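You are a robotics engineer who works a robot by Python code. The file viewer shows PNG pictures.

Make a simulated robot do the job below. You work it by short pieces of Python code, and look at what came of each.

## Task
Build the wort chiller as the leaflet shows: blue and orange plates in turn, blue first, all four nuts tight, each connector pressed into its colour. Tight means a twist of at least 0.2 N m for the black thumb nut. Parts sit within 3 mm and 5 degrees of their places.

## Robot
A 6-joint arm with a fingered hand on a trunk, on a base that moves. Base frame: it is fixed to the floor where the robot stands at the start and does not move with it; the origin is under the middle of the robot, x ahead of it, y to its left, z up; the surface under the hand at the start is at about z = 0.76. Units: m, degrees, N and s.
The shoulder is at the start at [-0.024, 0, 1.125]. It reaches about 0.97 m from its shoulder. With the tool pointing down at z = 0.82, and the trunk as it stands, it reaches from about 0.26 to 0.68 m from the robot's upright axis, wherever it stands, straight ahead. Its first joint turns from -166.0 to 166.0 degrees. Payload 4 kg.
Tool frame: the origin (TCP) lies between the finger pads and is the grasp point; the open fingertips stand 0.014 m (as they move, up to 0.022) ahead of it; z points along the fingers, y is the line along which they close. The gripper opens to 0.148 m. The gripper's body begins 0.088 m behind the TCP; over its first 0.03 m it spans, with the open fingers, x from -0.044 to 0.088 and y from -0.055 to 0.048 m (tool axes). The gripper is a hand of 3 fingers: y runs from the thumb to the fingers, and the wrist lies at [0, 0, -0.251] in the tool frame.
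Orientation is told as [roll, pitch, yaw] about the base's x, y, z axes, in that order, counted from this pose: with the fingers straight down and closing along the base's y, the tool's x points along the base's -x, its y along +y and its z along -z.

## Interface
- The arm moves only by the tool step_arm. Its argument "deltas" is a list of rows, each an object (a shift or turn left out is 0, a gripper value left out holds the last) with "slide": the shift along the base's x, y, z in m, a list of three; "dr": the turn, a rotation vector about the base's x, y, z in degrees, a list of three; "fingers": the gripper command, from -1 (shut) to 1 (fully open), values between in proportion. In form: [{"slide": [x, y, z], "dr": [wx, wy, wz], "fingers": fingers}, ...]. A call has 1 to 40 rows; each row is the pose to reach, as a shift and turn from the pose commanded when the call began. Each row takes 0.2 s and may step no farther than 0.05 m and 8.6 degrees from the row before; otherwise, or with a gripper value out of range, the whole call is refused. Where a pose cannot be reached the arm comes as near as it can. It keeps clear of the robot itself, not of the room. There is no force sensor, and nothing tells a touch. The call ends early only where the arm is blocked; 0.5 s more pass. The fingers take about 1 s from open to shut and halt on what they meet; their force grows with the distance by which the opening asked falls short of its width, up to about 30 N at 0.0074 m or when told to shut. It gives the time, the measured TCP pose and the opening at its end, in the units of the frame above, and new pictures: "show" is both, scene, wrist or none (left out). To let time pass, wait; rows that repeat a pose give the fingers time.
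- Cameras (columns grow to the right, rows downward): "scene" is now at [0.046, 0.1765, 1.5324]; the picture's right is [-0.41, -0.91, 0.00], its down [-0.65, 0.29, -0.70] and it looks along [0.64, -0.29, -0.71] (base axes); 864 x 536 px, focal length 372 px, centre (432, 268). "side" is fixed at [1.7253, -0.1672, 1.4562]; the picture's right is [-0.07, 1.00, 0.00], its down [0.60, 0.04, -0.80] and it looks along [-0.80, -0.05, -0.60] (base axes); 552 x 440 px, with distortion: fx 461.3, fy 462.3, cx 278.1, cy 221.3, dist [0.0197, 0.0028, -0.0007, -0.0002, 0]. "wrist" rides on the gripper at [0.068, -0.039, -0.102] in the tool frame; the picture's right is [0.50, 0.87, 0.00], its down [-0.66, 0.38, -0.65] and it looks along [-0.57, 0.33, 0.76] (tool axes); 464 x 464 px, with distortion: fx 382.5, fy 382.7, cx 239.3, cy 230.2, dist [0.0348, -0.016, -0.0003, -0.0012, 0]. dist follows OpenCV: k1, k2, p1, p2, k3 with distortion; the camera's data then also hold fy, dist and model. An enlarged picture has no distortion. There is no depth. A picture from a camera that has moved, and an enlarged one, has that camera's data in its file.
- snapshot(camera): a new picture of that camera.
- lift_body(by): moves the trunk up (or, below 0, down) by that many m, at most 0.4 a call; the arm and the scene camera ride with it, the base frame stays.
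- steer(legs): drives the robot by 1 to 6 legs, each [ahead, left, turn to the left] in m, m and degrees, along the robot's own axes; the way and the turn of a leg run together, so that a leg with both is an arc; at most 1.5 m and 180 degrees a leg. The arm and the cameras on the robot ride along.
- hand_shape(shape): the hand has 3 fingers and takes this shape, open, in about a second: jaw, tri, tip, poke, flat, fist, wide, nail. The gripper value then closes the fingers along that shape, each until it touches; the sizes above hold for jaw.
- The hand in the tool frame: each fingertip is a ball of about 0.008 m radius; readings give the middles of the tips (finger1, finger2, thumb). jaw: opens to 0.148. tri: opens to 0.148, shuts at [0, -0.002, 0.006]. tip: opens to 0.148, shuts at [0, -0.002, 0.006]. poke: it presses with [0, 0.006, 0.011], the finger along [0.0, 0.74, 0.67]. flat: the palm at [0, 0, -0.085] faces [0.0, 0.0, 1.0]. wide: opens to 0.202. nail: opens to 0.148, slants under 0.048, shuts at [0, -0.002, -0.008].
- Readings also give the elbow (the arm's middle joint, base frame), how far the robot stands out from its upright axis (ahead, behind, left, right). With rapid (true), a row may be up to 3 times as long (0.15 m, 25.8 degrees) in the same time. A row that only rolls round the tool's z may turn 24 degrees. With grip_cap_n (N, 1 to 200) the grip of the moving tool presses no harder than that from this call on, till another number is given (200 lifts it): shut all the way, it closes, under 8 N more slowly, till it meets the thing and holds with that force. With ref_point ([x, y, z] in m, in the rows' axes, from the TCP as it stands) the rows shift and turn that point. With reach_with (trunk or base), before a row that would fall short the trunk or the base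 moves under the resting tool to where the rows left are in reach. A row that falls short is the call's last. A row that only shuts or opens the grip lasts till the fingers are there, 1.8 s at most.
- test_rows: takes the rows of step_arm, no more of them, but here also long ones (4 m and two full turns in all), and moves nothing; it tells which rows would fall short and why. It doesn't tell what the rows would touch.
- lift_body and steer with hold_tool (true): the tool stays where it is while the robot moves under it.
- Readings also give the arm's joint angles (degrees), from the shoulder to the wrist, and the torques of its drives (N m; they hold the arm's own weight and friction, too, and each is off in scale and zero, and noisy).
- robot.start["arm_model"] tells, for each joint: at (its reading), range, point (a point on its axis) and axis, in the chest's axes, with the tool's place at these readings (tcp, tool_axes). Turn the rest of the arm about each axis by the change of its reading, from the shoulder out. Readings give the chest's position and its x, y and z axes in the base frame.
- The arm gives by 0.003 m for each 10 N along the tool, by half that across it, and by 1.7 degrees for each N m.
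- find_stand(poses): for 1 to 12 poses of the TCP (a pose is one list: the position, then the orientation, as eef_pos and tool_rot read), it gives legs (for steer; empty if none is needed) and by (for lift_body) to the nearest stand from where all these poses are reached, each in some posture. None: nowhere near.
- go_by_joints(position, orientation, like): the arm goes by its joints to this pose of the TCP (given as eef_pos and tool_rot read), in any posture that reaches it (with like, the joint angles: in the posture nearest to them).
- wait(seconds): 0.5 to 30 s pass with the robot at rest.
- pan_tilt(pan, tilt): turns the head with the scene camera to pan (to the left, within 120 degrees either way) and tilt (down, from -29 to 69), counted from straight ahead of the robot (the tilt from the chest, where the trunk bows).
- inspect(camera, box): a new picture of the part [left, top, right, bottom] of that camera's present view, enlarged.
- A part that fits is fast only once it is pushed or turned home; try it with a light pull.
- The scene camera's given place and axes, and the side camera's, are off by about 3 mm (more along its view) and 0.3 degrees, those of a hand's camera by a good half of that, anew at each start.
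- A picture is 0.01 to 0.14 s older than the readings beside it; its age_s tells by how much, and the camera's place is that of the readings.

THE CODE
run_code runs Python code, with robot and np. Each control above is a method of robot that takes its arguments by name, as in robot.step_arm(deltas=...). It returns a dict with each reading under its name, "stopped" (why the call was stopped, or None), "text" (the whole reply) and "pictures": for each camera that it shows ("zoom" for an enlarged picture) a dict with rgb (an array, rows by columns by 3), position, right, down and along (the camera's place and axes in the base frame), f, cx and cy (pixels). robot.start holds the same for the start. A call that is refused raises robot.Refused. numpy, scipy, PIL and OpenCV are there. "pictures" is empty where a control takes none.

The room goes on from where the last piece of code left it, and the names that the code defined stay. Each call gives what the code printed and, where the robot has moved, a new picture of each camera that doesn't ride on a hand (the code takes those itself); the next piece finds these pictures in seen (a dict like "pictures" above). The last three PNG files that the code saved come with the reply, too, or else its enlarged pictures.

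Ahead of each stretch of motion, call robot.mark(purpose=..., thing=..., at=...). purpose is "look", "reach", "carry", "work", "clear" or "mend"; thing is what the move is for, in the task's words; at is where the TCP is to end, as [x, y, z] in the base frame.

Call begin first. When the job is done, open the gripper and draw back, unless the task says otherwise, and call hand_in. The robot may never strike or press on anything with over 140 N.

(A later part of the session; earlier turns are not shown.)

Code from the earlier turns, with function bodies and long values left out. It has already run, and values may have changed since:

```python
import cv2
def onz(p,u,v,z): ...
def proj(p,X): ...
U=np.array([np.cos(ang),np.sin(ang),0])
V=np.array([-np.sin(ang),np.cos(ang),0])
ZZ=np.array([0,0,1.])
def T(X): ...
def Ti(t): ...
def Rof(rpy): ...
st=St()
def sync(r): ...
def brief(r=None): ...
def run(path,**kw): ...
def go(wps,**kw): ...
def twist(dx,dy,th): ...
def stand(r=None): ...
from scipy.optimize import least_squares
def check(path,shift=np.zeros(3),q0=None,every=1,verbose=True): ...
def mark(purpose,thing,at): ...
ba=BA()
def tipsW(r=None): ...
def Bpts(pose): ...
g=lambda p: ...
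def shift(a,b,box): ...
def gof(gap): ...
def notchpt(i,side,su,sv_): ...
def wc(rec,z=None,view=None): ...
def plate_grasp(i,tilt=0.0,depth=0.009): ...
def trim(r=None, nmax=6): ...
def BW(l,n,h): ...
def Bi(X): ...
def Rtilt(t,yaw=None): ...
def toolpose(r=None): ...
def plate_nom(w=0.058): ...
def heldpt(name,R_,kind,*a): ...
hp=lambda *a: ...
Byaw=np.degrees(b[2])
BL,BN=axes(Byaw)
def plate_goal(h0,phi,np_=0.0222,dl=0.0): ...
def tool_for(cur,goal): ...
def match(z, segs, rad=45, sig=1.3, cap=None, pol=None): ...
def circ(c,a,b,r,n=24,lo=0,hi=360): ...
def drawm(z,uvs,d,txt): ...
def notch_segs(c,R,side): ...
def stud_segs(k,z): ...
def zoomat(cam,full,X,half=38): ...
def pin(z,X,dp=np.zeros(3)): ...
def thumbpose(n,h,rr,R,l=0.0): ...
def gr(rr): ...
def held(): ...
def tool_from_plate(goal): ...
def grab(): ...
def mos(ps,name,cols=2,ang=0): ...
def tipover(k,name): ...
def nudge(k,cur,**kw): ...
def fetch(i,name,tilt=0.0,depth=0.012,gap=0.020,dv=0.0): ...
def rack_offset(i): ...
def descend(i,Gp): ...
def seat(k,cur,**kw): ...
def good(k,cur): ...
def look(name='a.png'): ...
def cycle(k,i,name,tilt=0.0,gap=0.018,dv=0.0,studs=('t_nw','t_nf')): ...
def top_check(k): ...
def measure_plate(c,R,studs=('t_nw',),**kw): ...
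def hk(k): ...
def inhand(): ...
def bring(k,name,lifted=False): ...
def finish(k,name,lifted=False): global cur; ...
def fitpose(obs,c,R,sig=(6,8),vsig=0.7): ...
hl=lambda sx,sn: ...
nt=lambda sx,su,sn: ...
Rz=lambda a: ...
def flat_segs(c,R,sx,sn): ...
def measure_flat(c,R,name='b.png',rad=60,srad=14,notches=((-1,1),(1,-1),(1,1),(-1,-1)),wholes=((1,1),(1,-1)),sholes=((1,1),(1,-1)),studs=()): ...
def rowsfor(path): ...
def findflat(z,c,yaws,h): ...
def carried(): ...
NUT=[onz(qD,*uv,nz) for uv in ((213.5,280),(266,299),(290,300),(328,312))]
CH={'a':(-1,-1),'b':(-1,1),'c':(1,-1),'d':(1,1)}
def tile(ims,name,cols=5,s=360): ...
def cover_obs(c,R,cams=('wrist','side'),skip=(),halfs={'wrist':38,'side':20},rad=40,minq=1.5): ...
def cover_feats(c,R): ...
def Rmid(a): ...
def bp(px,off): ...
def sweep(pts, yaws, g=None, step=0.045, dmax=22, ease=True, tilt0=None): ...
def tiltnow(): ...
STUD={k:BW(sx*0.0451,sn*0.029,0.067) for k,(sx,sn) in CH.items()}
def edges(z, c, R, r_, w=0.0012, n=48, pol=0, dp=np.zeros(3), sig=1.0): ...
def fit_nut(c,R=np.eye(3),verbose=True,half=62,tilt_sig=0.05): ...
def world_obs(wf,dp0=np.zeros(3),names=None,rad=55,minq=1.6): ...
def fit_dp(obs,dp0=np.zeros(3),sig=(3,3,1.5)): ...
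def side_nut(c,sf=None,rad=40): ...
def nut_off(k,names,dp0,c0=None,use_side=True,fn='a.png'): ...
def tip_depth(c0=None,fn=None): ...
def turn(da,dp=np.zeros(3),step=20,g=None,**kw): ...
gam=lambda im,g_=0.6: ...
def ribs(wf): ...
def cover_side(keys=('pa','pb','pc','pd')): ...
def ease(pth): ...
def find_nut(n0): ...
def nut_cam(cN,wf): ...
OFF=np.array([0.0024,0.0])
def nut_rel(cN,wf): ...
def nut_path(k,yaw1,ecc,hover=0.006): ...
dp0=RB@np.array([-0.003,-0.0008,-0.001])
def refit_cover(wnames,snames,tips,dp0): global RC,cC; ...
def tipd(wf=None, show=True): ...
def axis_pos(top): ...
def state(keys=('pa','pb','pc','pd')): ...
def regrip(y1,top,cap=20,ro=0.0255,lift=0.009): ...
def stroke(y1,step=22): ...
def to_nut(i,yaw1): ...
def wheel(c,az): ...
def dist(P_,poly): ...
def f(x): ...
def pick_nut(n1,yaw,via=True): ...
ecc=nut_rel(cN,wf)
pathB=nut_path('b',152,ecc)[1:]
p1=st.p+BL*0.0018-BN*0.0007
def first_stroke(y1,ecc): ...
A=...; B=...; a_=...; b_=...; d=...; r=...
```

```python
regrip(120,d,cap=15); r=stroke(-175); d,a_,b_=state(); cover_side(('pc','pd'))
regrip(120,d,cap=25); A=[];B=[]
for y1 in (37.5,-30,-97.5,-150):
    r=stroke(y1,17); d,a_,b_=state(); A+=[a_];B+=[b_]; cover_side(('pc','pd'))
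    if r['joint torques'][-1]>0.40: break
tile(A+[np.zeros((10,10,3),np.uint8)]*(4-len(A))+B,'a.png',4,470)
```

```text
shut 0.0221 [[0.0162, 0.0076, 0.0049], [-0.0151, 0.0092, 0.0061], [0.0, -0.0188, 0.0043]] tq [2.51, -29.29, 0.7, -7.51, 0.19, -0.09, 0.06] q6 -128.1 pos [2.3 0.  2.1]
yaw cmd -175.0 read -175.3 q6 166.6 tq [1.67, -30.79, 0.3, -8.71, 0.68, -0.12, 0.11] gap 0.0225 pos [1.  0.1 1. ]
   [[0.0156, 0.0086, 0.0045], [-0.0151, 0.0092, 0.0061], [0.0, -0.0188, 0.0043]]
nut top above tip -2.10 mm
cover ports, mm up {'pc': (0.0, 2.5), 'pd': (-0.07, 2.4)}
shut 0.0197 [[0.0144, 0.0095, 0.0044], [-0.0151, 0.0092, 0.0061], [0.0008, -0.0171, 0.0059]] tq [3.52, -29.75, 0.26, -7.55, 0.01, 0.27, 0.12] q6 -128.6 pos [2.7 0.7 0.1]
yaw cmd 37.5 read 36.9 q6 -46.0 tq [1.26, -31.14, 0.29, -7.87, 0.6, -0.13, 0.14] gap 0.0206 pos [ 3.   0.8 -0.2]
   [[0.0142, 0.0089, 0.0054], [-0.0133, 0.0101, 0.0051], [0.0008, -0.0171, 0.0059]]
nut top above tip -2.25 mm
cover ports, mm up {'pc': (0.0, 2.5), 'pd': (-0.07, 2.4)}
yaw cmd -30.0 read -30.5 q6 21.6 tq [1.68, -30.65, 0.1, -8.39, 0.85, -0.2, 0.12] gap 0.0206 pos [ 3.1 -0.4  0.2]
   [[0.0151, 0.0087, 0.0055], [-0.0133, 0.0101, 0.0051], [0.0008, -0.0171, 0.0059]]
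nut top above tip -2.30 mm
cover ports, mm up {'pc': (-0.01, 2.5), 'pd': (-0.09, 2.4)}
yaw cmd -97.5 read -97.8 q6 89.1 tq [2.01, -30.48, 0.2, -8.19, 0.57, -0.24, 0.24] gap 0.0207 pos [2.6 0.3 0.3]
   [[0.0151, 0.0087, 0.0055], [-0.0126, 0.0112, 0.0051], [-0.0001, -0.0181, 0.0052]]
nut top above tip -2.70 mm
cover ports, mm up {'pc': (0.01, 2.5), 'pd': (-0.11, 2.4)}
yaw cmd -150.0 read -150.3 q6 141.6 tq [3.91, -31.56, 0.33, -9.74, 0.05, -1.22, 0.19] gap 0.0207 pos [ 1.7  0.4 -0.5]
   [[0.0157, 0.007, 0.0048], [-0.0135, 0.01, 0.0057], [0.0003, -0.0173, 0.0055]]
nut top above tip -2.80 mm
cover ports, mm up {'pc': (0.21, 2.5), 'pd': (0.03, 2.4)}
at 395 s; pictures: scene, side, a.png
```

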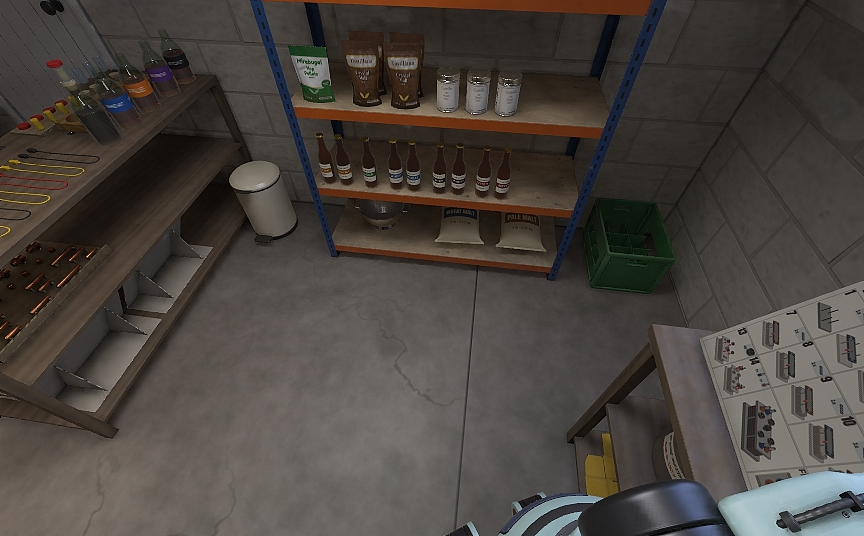

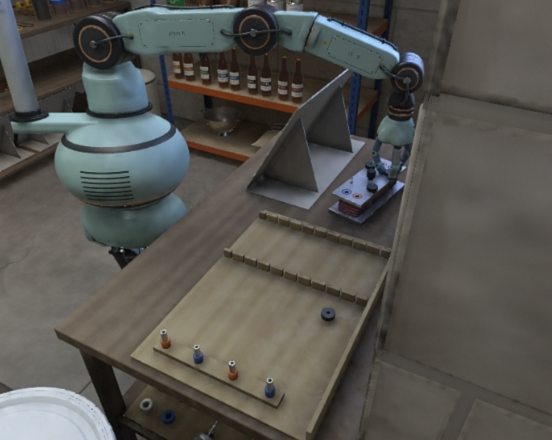

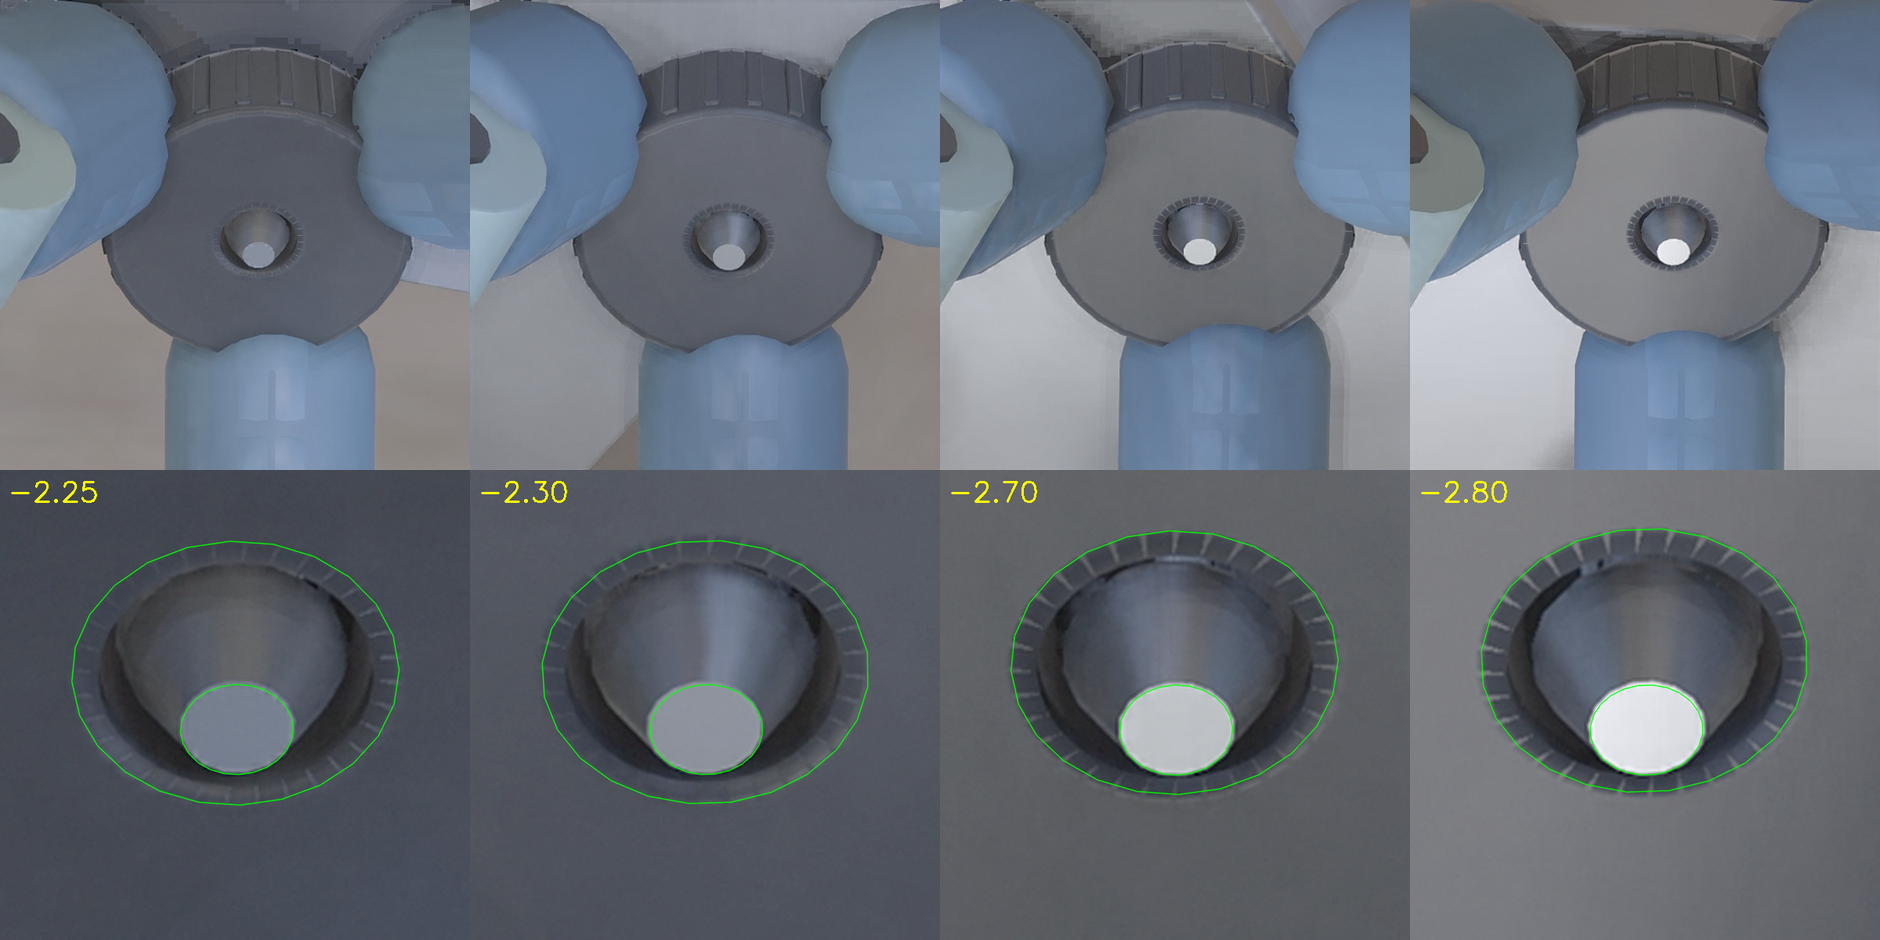

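```python
from scipy.optimize import minimize
SP={k:np.array([sx*45.1,sn*29.0]) for k,(sx,sn) in CH.items()}
def solve(w,par):
    # w: nut depths (mm, positive down); returns nut forces (in N m of twist) and cover sink at the studs
    c_,p_,Lf,kc,Nf=par
    FP=np.array([(a*Lf,b*Nf) for a in(-1,1) for b in(-1,1)]); ang=np.radians(np.arange(0,360,45)); rim=8.7*np.c_[np.cos(ang),np.sin(ang)]
    NP={k:SP[k]+rim for k in w}
    def E(x):
        s=lambda P_:x[0]+P_[:,0]*x[1]/45.1+P_[:,1]*x[2]/29
        return c_*(np.maximum(s(FP),0)**(p_+1)).sum()/(p_+1)+sum(0.5*kc/8*(np.maximum(w[k]-s(NP[k]),0)**2).sum() for k in w)
    x=minimize(E,[np.mean(list(w.values()))*0.7,0,0],method='BFGS',options=dict(gtol=1e-8)).x
    s=lambda P_:x[0]+P_[...,0]*x[1]/45.1+P_[...,1]*x[2]/29
    return {k:kc/8*np.maximum(w[k]-s(NP[k]),0).sum() for k in w},{k:float(s(SP[k])) for k in SP}
DATA=[({'a':d_},'a',t_) for d_,t_ in [(.67,.11),(.79,.07),(.85,.07),(1.14,.23),(1.25,.11),(1.4,.18),(1.5,.12),(1.6,.28),(1.8,.22),(1.95,.36),(2.1,.30),(2.24,.31)]]
DATA+=[({'a':2.24,'d':d_},'d',t_) for d_,t_ in [(.33,.10),(.76,.13),(1.19,.11),(1.42,.13),(1.65,.17),(1.85,.20),(2.05,.22),(2.05,.25),(2.24,.28),(2.43,.31),(2.6,.37)]]
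DATA+=[({'a':2.24,'d':2.6,'b':d_},'b',t_) for d_,t_ in [(1.92,.11),(2.15,.14),(2.34,.12),(2.53,.24),(2.67,.19)]]
def res(x):
    par=(np.exp(x[0]),x[1],x[2],np.exp(x[3]),x[4]); out=[(solve(w,par)[0][k]+x[5]-t_)/0.04 for w,k,t_ in DATA]+[(x[5]-0.095)/0.01,(x[4]-27)/3,(x[2]-80)/20]
    s1=solve({'a':2.24},par)[1]; s2=solve({'a':2.24,'d':2.05},par)[1]; s3=solve({'a':2.24,'d':2.6},par)[1]
    out+=[(s1[k]-v)/0.15 for k,v in zip('abcd',(2.26,1.09,1.54,0.37))]+[(s2[k]-v)/0.15 for k,v in zip('abcd',(2.21,2.13,2.03,1.96))]+[(s3['d']-s2['d']-0.37)/0.08]
    return np.array(out)
o=least_squares(res,[np.log(0.02),2.2,80,np.log(5),27,0.095],diff_step=1e-3,x_scale=[.3,.3,10,.5,2,.01]); x=o.x; parM=(np.exp(x[0]),x[1],x[2],np.exp(x[3]),x[4]); print(parM,x[5],2*o.cost,len(o.fun)); print(np.round(o.fun,1))
for w in [dict(a=2.24,d=2.6,b=2.67),dict(a=2.24,d=2.6,b=2.67,c=2.7),dict(a=2.7,d=2.6,b=2.67,c=2.7),dict(a=2.8,d=2.8,b=2.8,c=2.8),dict(a=2.95,d=2.95,b=2.95,c=2.95),dict(a=3.2,d=3.2,b=3.2,c=3.2)]:
    F_,s_=solve(w,parM); print(w,{k:round(v,3) for k,v in F_.items()},np.round(list(s_.values()),2))
```

```text
(np.float64(0.019259638964577427), np.float64(2.0471597291322285), np.float64(73.20613953435353), np.float64(7.203204402028959), np.float64(30.75035008962597)) 0.09574726484246912 39.790490819521175 40
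[ 0.1  1.3  1.4 -2.   1.3 -0.1  1.7 -2.   0.2 -2.7 -0.6 -0.2 -0.  -0.3  0.9  0.9  0.5  0.4  0.8  0.   0.3  0.6  0.2 -0.4 -1.1 -0.6 -1.8  0.9  0.1  1.3 -0.3
  0.4 -0.1  0.7  0.2  0.  -0.1  0.6  0.5  2. ]
{'a': 2.24, 'd': 2.6, 'b': 2.67} {'a': np.float64(0.134), 'd': np.float64(0.209), 'b': np.float64(0.131)} [2.24 2.67 2.15 2.58]
{'a': 2.24, 'd': 2.6, 'b': 2.67, 'c': 2.7} {'a': np.float64(0.0), 'd': np.float64(0.0), 'b': np.float64(0.278), 'c': np.float64(0.287)} [2.65 2.63 2.66 2.64]
{'a': 2.7, 'd': 2.6, 'b': 2.67, 'c': 2.7} {'a': np.float64(0.044), 'd': np.float64(0.009), 'b': np.float64(0.252), 'c': np.float64(0.262)} [2.69 2.64 2.66 2.6 ]
{'a': 2.8, 'd': 2.8, 'b': 2.8, 'c': 2.8} {'a': np.float64(0.156), 'd': np.float64(0.156), 'b': np.float64(0.156), 'c': np.float64(0.156)} [2.78 2.78 2.78 2.78]
{'a': 2.95, 'd': 2.95, 'b': 2.95, 'c': 2.95} {'a': np.float64(0.173), 'd': np.float64(0.173), 'b': np.float64(0.173), 'c': np.float64(0.173)} [2.93 2.93 2.93 2.93]
{'a': 3.2, 'd': 3.2, 'b': 3.2, 'c': 3.2} {'a': np.float64(0.205), 'd': np.float64(0.205), 'b': np.float64(0.205), 'c': np.float64(0.205)} [3.17 3.17 3.17 3.17]
at 395 s; pictures: none, as the robot has not moved
```

```python
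n0=NUT[3].copy(); DRV=U*0.2-V*0.003
p0=st.p.copy(); y0=st.yaw; g_=gr(0.0255); pe=n0+ZZ*0.055-DRV-U*0.004
pathA=[(p0,st.R,g_),(p0+ZZ*0.012,st.R,g_)]+ease(sweep([p0+ZZ*0.012,p0+ZZ*0.042+U*0.012,Ti((0.76,0.322,0.885)),pe],[y0,y0+17,y0+170,129],g=[g_,g_,gr(0.027),gr(0.027)],dmax=23,step=0.05))
check(pathA,every=2); print(robot.test_rows(deltas=rowsfor(pathA))['text'])
```

```text
0 [0.6072 0.3109 0.8405] [101.  79.  32.   8.  71. 141.] err 0.0000 forearm 0.066 hand 0.146
2 [0.6215 0.311  0.8826] [103.  74.  36.   8.  72. 120.] err 0.0000 forearm 0.102 hand 0.144
4 [0.655  0.3126 0.884 ] [105.  72.  40.   8.  70.  77.] err 0.0000 forearm 0.109 hand 0.146
6 [0.6919 0.3154 0.8847] [108.  71.  43.   8.  69.  34.] err 0.0000 forearm 0.114 hand 0.148
8 [0.7304 0.319  0.885 ] [111.  71.  44.   8.  68.  -9.] err 0.0000 forearm 0.116 hand 0.127
10 [0.769  0.323  0.8845] [115.  71.  44.   7.  68. -52.] err 0.0000 forearm 0.117 hand 0.107
12 [0.8082 0.3276 0.872 ] [118.  74.  42.   7.  68. -95.] err 0.0000 forearm 0.111 hand 0.149
14 [0.8484 0.333  0.8491] [ 121.   78.   37.    7.   69. -138.] err 0.0000 forearm 0.102 hand 0.184
16 [0.8689 0.3359 0.8363] [ 122.   81.   33.    7.   70. -159.] err 0.0000 forearm 0.097 hand 0.192
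would fall short: row 12, 13, 14, 15, 16, 17 (row 12: joint 6 at its end (1 is at the shoulder); short by 0.005 m and 115.0 degrees; another posture of the arm reaches the last pose; with reach_with the robot looks for a place from which the rows are in reach)
fingertips at the last pose, as now bent (base frame): [[0.934, -0.047, 0.833], [0.914, -0.025, 0.831], [0.944, -0.019, 0.832]]
at 395 s; pictures: scene, side
```

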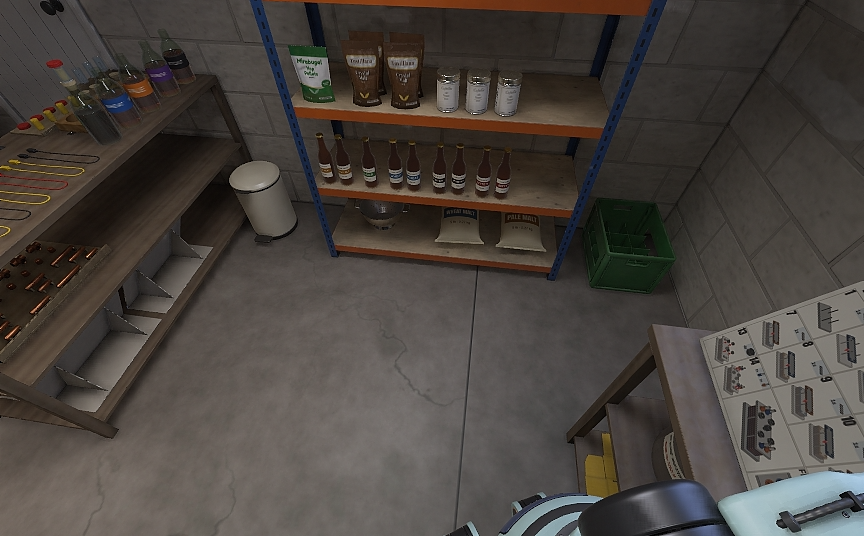

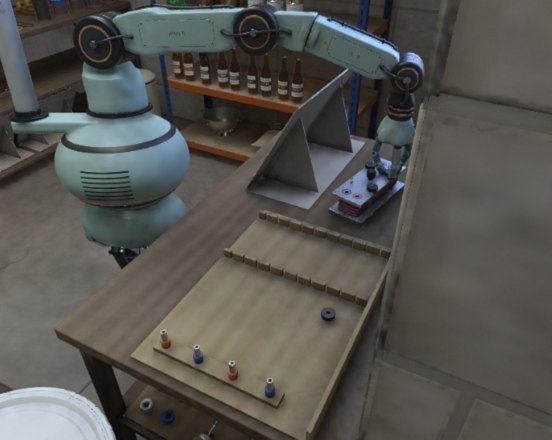

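```python
mark('clear','black thumb nut',pathA[2][0])
r=run(pathA[:1]); cover_side()
mark('reach','black thumb nut',n0+ZZ*0.002)
r=run(pathA[1:],rapid=True); brief(r); st.yaw=129
def drive(D,th=0):
    r0=st.r; h=np.radians(r0['robot x, y, heading'][2]); pm,Rm=toolpose(); e=st.p-pm
    r=robot.steer(legs=[twist(D[0]*np.cos(h)+D[1]*np.sin(h),-D[0]*np.sin(h)+D[1]*np.cos(h),th)])
    sync(r); st.n=0; brief(r); print('stand',stand(r)); return r
print('cmd-read',T(st.p)-T(r['eef_pos']))
r=drive(DRV)
n1,im,wf=find_nut(n0); tile([wf['rgb'],im],'a.png',2,600)
```

```text
cover ports, mm up {'pa': (-0.11, 1.7), 'pb': (-0.16, 1.5), 'pc': (0.26, 2.5), 'pd': (0.05, 2.4)}
t 400.0 T [0.8703 0.336  0.8377] rot [0.3, 0.1, 128.8] gap 0.0383 q [122.4, 82.1, 0.0, 31.1, 6.8, 71.2, -158.8] stop None
cmd-read [-0.0014 -0.0001 -0.0014]
t 402.0 T [1.0707 0.3315 0.8381] rot [0.3, 0.1, 128.6] gap 0.0383 q [122.4, 82.1, 0.0, 31.3, 6.8, 71.1, -158.6] stop None
stand (array([ 0.9895, -0.389 ]), -175.1)
nut [1.0757 0.3318 0.7813] 4.293833904432819
at 402 s; pictures: scene, side, a.png
```

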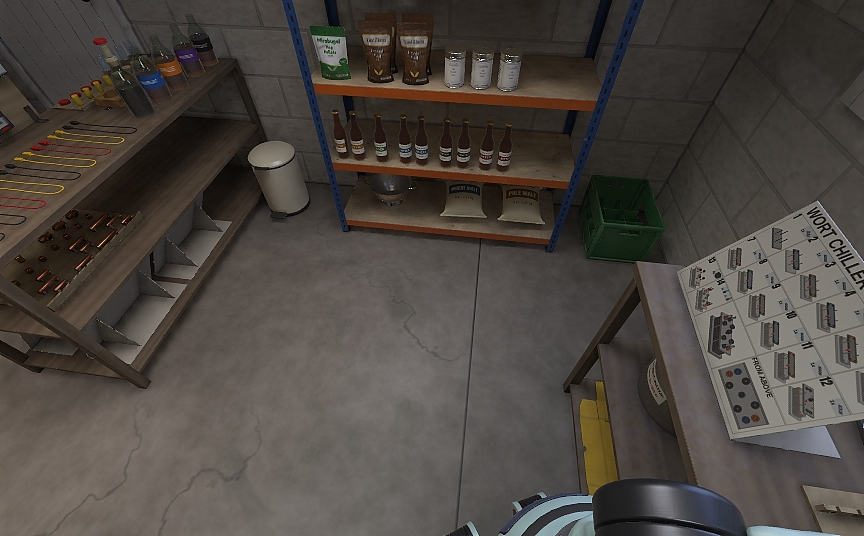

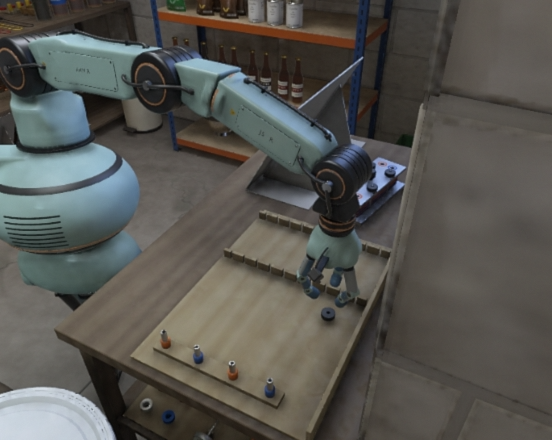

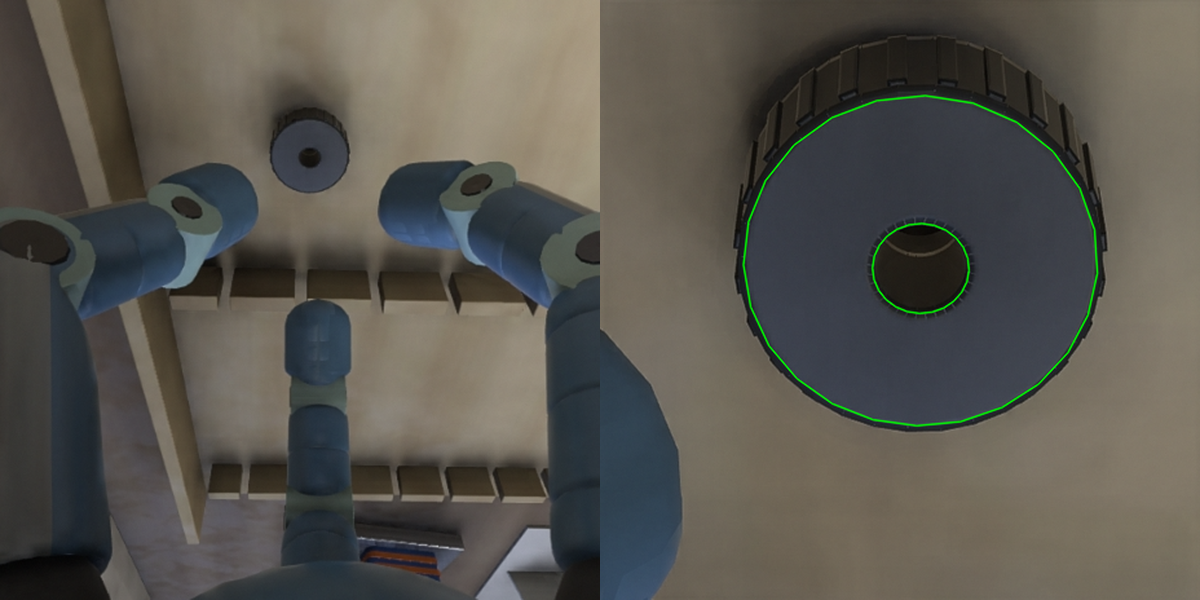

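```python
st.p=st.p-U*0.0007-ZZ*0.0013; st.R=Rof([0,0,128.75])
wq=ba.corr(ba.par,'wrist',None,wf,wf); k=464/600
print('foot',[T(onz(wq,x*k,y*k,0.7674)) for x,y in [(104,0),(141,160)]])
sf=robot.snapshot(camera='side')['pictures']['side']; z=zoomat('side',sf,Ti((1.075,0.37,0.78)),40); im=gam(z['rgb'],0.7)
for v_,z_,col in [(0.39,0.7674,(0,255,0)),(0.39,0.80,(255,255,0)),(0.40,0.80,(255,0,0))]:
    cv2.polylines(im,[np.int32(proj(z,[Ti((1.0,v_,z_)),Ti((1.15,v_,z_))]))],False,col,1,cv2.LINE_AA)
I=cv2.resize(wf['rgb'],None,fx=2,fy=2)
for v_,z_,col in [(0.39,0.7674,(0,255,0)),(0.39,0.80,(255,255,0)),(0.40,0.80,(255,0,0))]:
    cv2.polylines(I,[np.int32(proj(wq,[Ti((u_,v_,z_)) for u_ in np.linspace(0.9,1.12,8)])*2)],False,col,1,cv2.LINE_AA)
tile([im,I],'a.png',2,900)
```

```text
foot [array([1.1175, 0.3949, 0.7674]), array([1.0664, 0.394 , 0.7674])]
at 402 s; pictures: a.png
```

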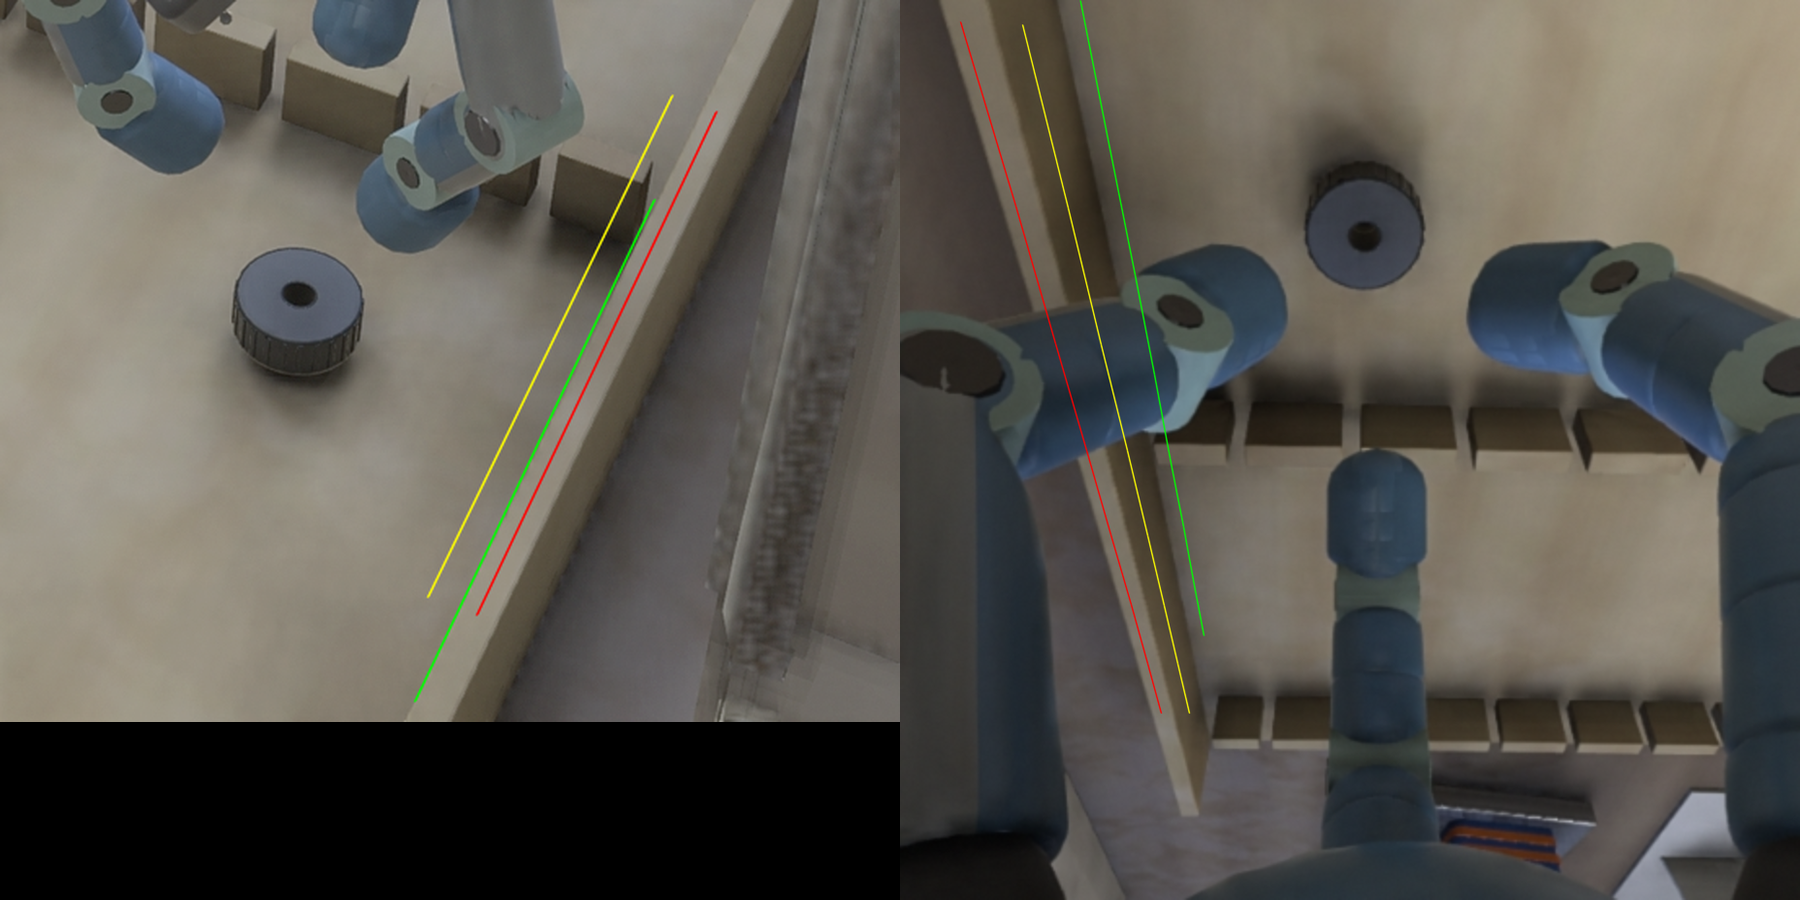

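```python
r=pick_nut(n1-U*0.0008-V*0.0005,129)
mark('carry','black thumb nut',STUD['c']+ZZ*0.004)
r=go([(st.p+ZZ*0.005,None,None,1),(st.p+ZZ*0.016,None,None,1)]); print(r['finger_gap'],r['fingertips'])
pt,Rt=toolpose(); cN,RNu,im,wf=fit_nut(pt-ZZ*0.002); ecc=nut_rel(cN,wf); print('ecc',ecc*1e3)
tile([im,wf['rgb']],'a.png',2,600)
```

```text
t 403.2 T [1.0753 0.3312 0.7829] rot [0.4, 0.1, 128.6] gap 0.0386 q [122.3, 89.5, 0.0, 24.9, 6.8, 70.1, -158.6] stop None
[2.79, -29.09, 0.39, -6.69, -0.06, -0.16, 0.08]
0.0234 [[0.0145, 0.0082, 0.0043], [-0.0163, 0.0106, 0.006], [0.0004, -0.0179, 0.0051]] [3.0, -27.91, 0.3, -7.23, -0.03, -0.02, 0.09]
0.0232 [[0.0145, 0.0082, 0.0043], [-0.0163, 0.0106, 0.006], [0.0004, -0.0179, 0.0051]]
nut fit: inliers 55 / 67 normal deg [-0.9  0.9]
ecc [-1.6804  1.6266 -0.0411]
at 405 s; pictures: scene, side, a.png
```

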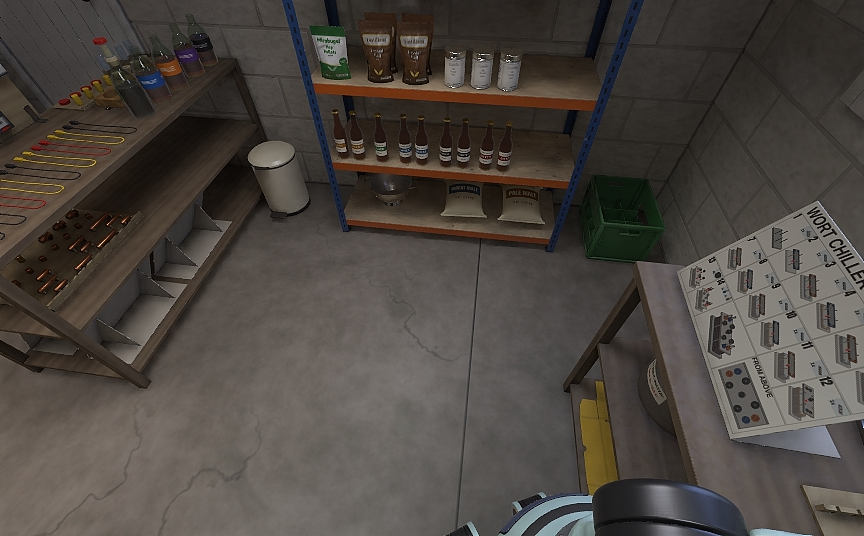

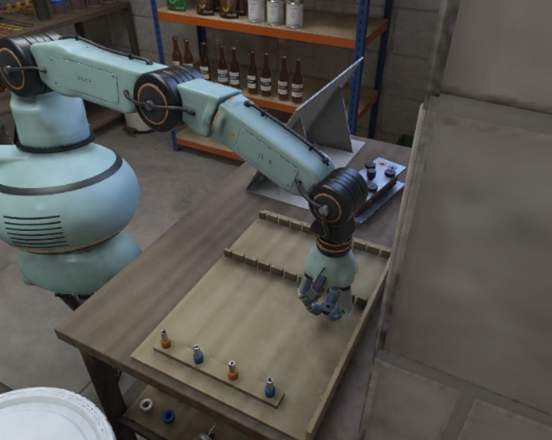

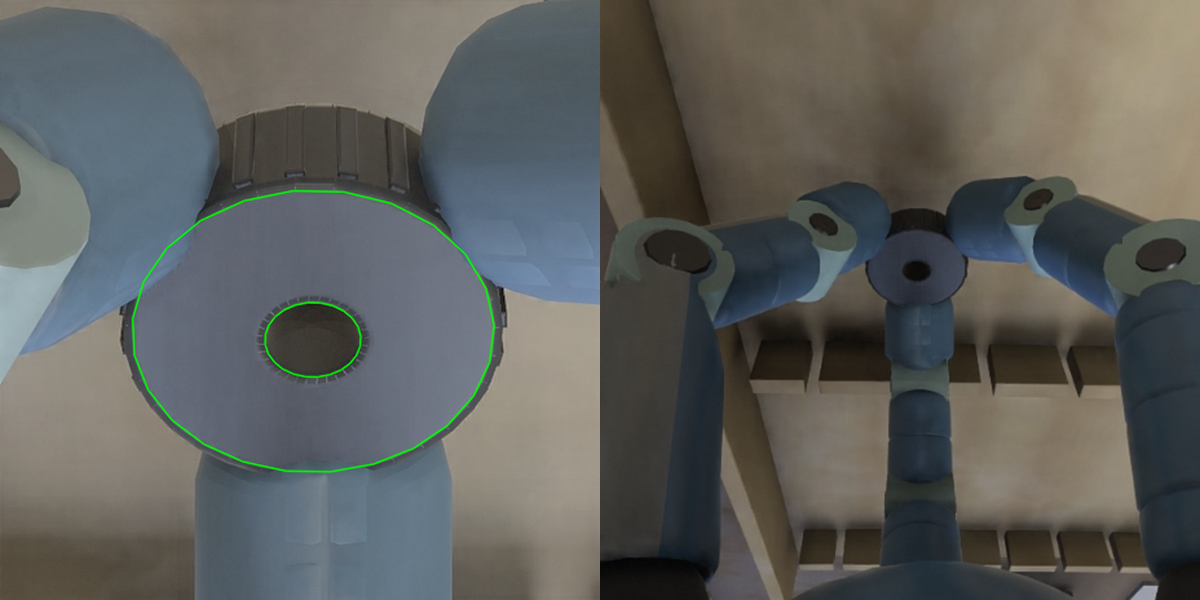

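```python
p0=st.p.copy()
pth=sweep([p0,Ti((1.06,0.322,0.84)),Ti((0.99,0.28,0.875))],[129,131,137],dmax=7.5,step=0.046); pth=ease(pth); check(pth,every=2)
r=run(pth); brief(r); e_=st.p-np.array(r['eef_pos']); y_=137-r['tool_rot'][2]; print('cmd-read',T(e_)*1e3,y_)
h0=r['robot x, y, heading'][2]
r=drive(-U*0.205+V*0.004,-6)
st.yaw=137+((r['robot x, y, heading'][2]-h0+180)%360-180); print(st.yaw, r['finger_gap'])
```

```text
0 [1.0653 0.3251 0.8315] [ 122.   80.   37.    7.   67. -160.] err 0.0000 forearm 0.251 hand 0.313
2 [1.023  0.2998 0.8677] [ 119.   69.   53.    8.   62. -162.] err 0.0000 forearm 0.242 hand 0.269
4 [0.99  0.28  0.875] [ 116.   64.   61.    8.   58. -163.] err 0.0000 forearm 0.221 hand 0.230
t 407.0 T [0.9899 0.2802 0.8752] rot [0.6, 0.0, 137.0] gap 0.0234 q [116.3, 64.3, 0.0, 60.5, 8.2, 59.2, -162.9] stop None
cmd-read [ 0.0755 -0.1662 -0.2   ] 0.0
t 408.9 T [0.8524 0.283  0.8763] rot [0.2, 0.0, 131.1] gap 0.0235 q [116.2, 64.2, 0.0, 60.7, 8.1, 59.0, -162.7] stop None
stand (array([ 0.7812, -0.3865]), 179.1)
131.20000000000005 0.0235
at 409 s; pictures: scene, side
```

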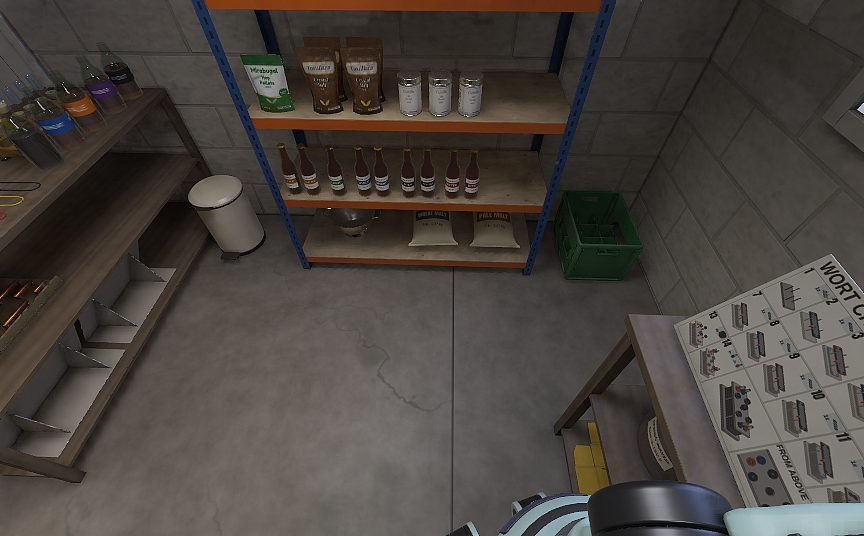

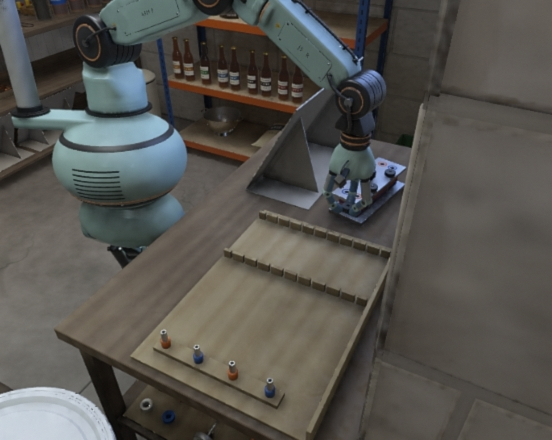

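```python
st.p[2]=0.875; st.R=Rof([0,0,131.15]); st.stud=STUD['c']
R1=Rof([0,0,147]); pe=STUD['c']+ZZ*(0.014+0.006+0.0008)+BL*OFF[0]+BN*OFF[1]-R1@ecc
pathB=sweep([st.p.copy(),pe+BL*0.05+ZZ*0.012],[131.15,145],dmax=7.5,step=0.046)+[(pe+BL*0.02+ZZ*0.006,R1,st.g),(pe+BL*0.006+ZZ*0.002,R1,st.g),(pe+BL*0.002,R1,st.g),(pe+BL*0.0005,R1,st.g),(pe,R1,st.g)]
q=check(pathB); check([(pe-ZZ*0.024,Rof([0,0,147-a]),0) for a in range(0,331,30)],q0=q,every=2)
r=run(pathB); brief(r); st.yaw=147; print(r['fingertips'],r['joint torques'])
wf=robot.snapshot(camera='wrist')['pictures']['wrist']; sf=robot.snapshot(camera='side')['pictures']['side']
tile([wf['rgb'],zoomat('side',sf,STUD['c']+ZZ*0.01,18)['rgb']],'b.png',2,800)
XN,dpw=nut_off('c',['pc','pd','pb','pa','hc'],dp0)
```

```text
0 [0.8226 0.2685 0.8747] [ 114.   61.   67.    8.   56. -164.] err 0.0000 forearm 0.116 hand 0.116
1 [0.7929 0.254  0.8745] [ 111.   58.   72.    9.   53. -166.] err 0.0000 forearm 0.104 hand 0.094
2 [0.7631 0.2395 0.8742] [ 108.   56.   76.    9.   51. -167.] err 0.0000 forearm 0.094 hand 0.077
3 [0.7333 0.225  0.8739] [ 105.   54.   79.   10.   49. -168.] err 0.0000 forearm 0.086 hand 0.063
4 [0.7041 0.2316 0.8679] [ 103.   56.   76.   10.   50. -167.] err 0.0000 forearm 0.084 hand 0.068
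5 [0.6904 0.2346 0.8639] [ 101.   57.   74.   10.   51. -166.] err 0.0000 forearm 0.083 hand 0.071
6 [0.6865 0.2355 0.8619] [ 101.   57.   74.   10.   51. -165.] err 0.0000 forearm 0.082 hand 0.071
7 [0.685  0.2358 0.8619] [ 101.   57.   74.   10.   51. -165.] err 0.0000 forearm 0.082 hand 0.072
8 [0.6845 0.236  0.8619] [ 101.   57.   74.   10.   51. -165.] err 0.0000 forearm 0.082 hand 0.072
0 [0.6845 0.236  0.8379] [ 100.   60.   73.   10.   49. -165.] err 0.0000 forearm 0.067 hand 0.071
2 [0.6845 0.236  0.8379] [ 100.   60.   73.   10.   49. -105.] err 0.0000 forearm 0.067 hand 0.071
4 [0.6845 0.236  0.8379] [100.  60.  73.  10.  49. -45.] err 0.0000 forearm 0.067 hand 0.053
6 [0.6845 0.236  0.8379] [100.  60.  73.  10.  49.  15.] err 0.0000 forearm 0.067 hand 0.071
8 [0.6845 0.236  0.8379] [100.  60.  73.  10.  49.  75.] err 0.0000 forearm 0.067 hand 0.071
10 [0.6845 0.236  0.8379] [100.  60.  73.  10.  49. 135.] err 0.0000 forearm 0.067 hand 0.071
11 [0.6845 0.236  0.8379] [100.  60.  73.  10.  49. 165.] err 0.0000 forearm 0.067 hand 0.071
t 411.0 T [0.6846 0.2363 0.8637] rot [0.3, 0.1, 146.9] gap 0.0214 q [100.8, 57.5, 0.0, 73.3, 9.6, 51.3, -164.9] stop None
[[0.0151, 0.0086, 0.0044], [-0.0168, 0.011, 0.0049], [0.0001, -0.0175, 0.0059]] [2.59, -24.82, 0.68, -5.56, -0.01, -0.03, 0.07]
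nut fit: inliers 57 / 64 normal deg [-0.1  0.4]
dp [-3.5 -0.7 -1.4] {'pa': 3.2, 'pc': 2.5, 'hc': 1.4}
wrist [ 0.8 -0.6 19. ] both [ 1.3 -0.1 20.1] side miss 0.3 reading [ 4.   2.  22.5] cmd [ 4.   1.7 20.8]
at 411 s; pictures: scene, side, b.png, a.png
```

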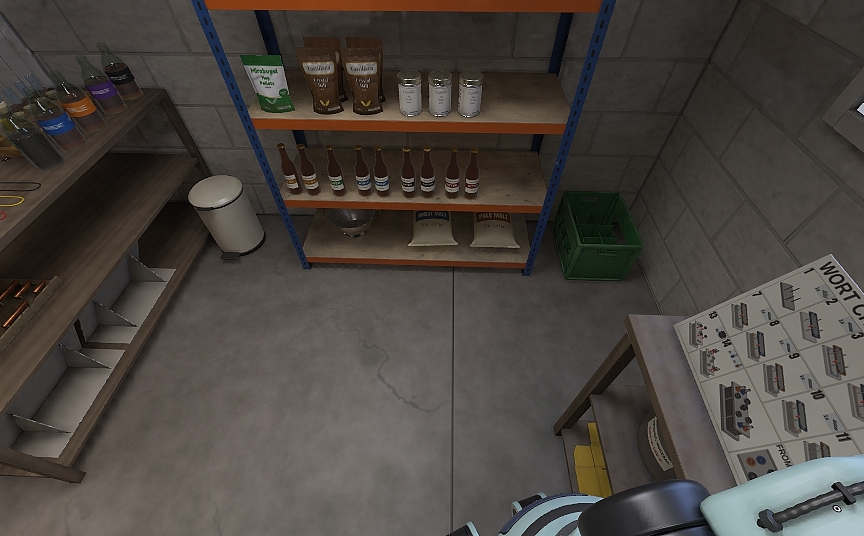

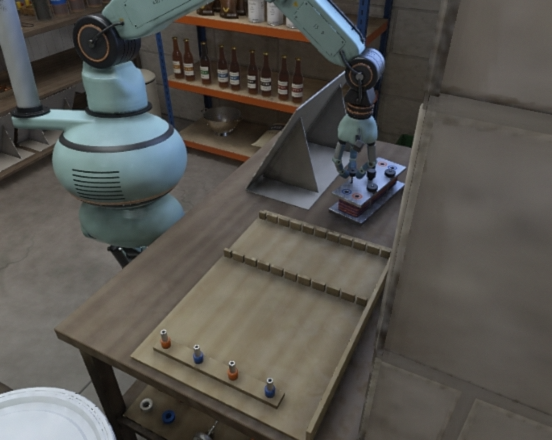

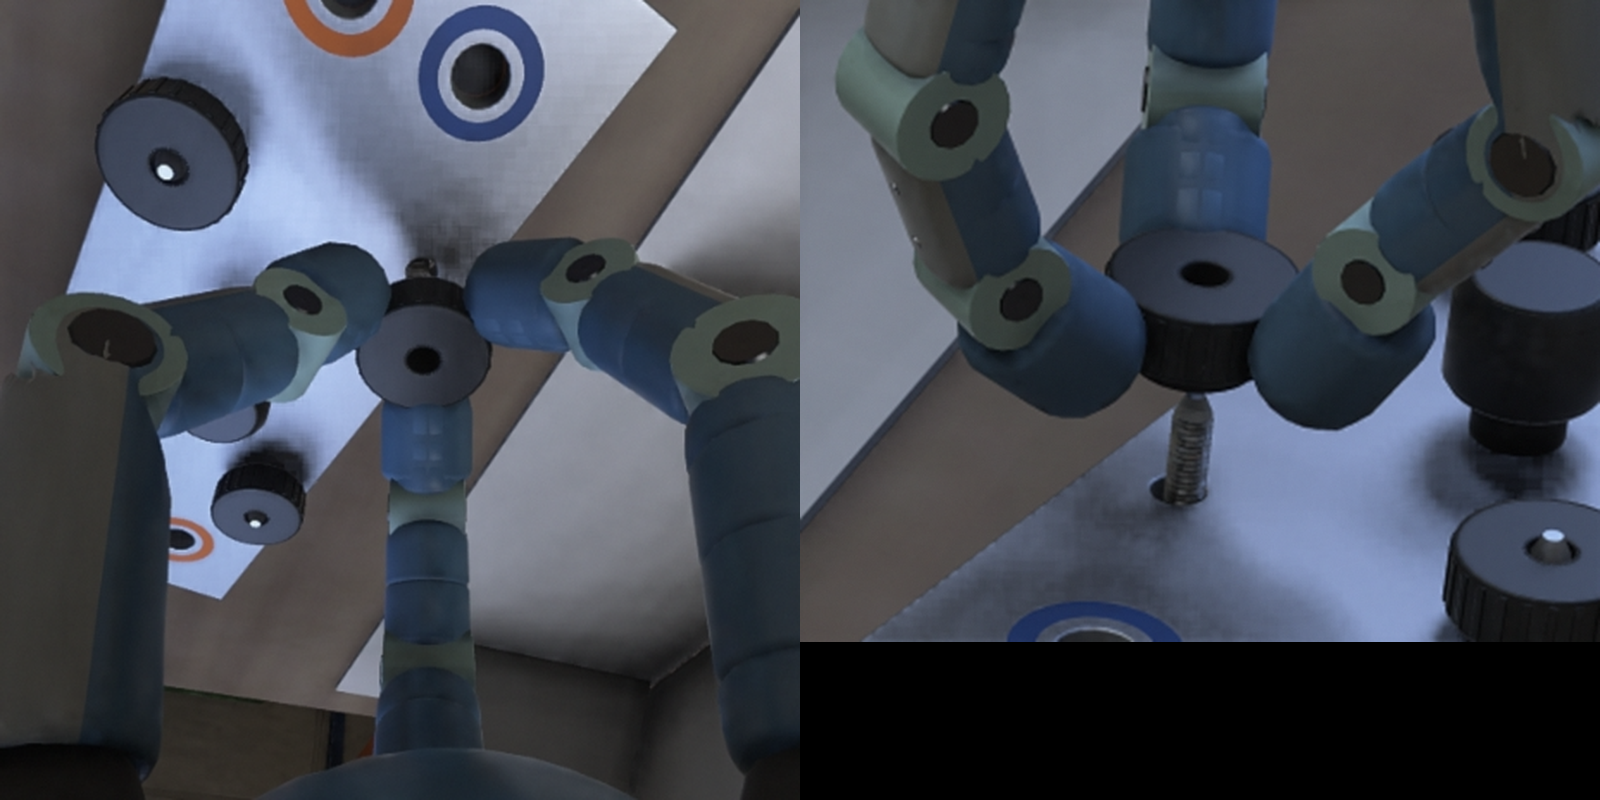

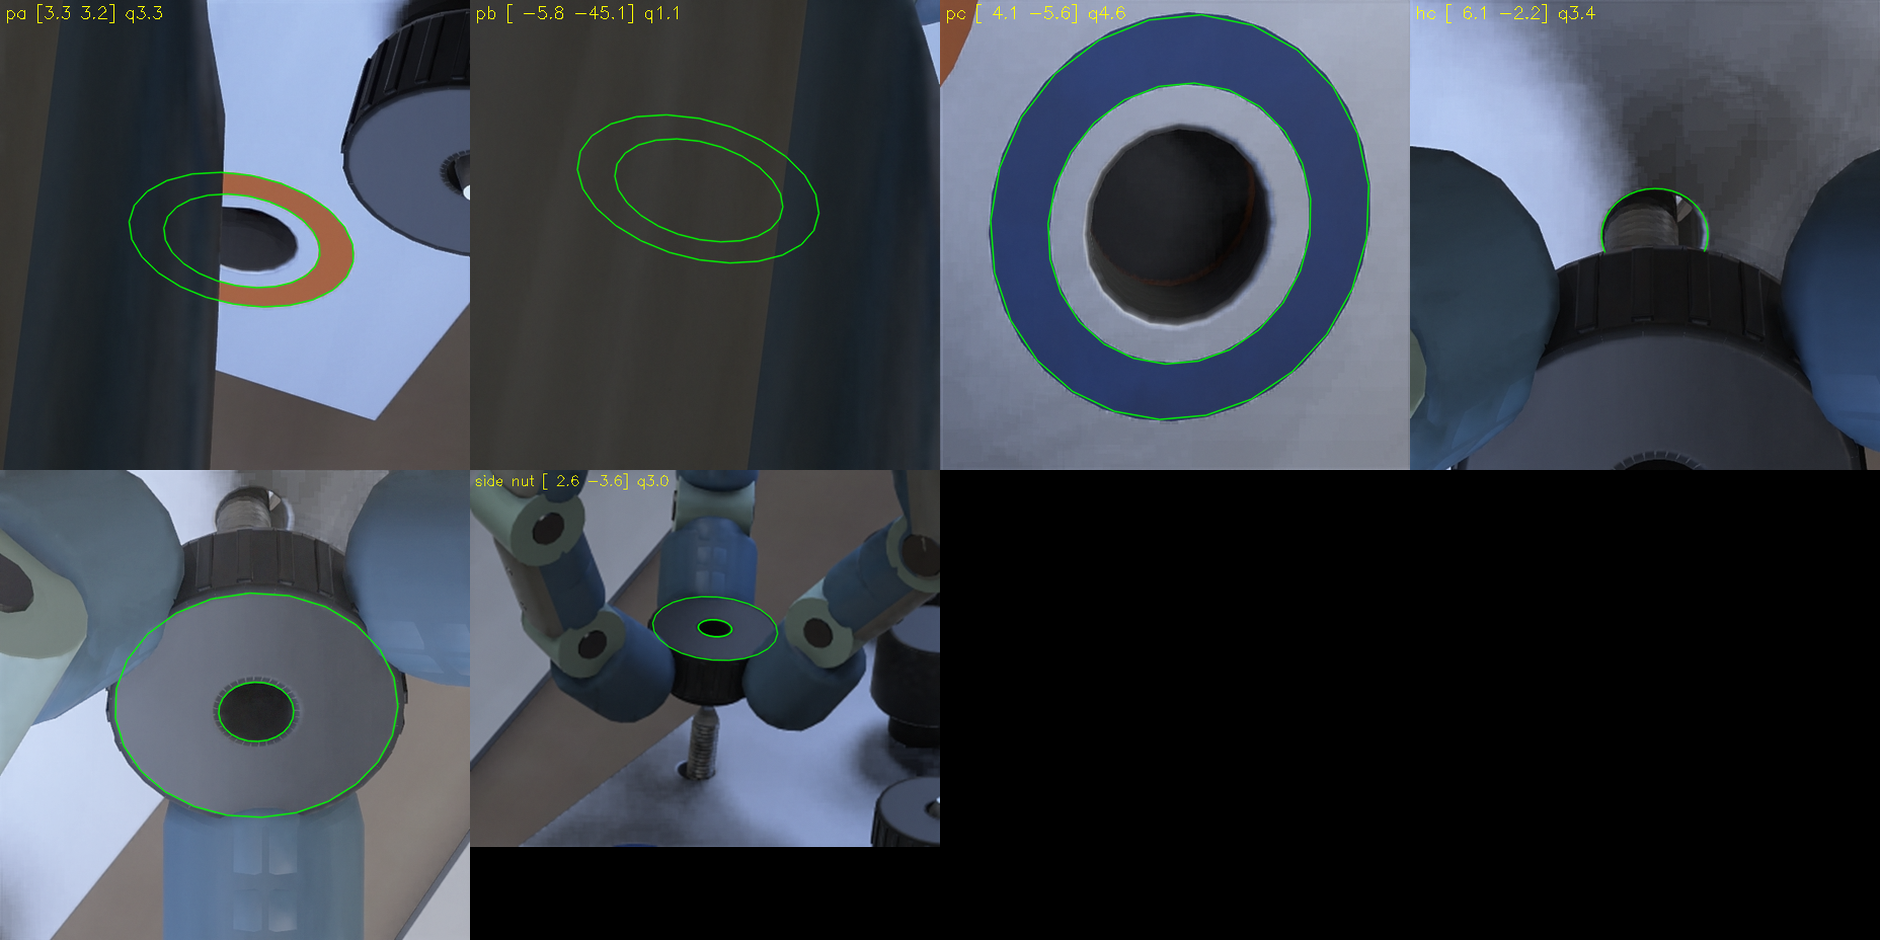

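```python
p1=st.p-BL*0.0009+BN*0.0002
r=go([(p1-ZZ*0.004,None,None,1),(p1-ZZ*0.0197,None,None,4)]); brief(r); print(r['fingertips'],r['joint torques'],'cmd',(Bi(st.p)-Bi(st.stud))*1e3)
d,a_,b_=state(); tile([a_,b_],'a.png',2,600)
```

```text
t 412.4 T [0.684  0.2352 0.8439] rot [0.3, 0.1, 146.9] gap 0.0214 q [100.5, 59.3, 0.0, 73.0, 9.8, 49.7, -164.9] stop None
[[0.0151, 0.0086, 0.0044], [-0.0168, 0.011, 0.0049], [0.0001, -0.0175, 0.0059]] [3.48, -24.81, 0.31, -5.1, -0.32, 0.05, 0.05] cmd [3.1046 1.9014 1.0589]
nut top above tip 1.40 mm
at 412 s; pictures: scene, side, a.png
```

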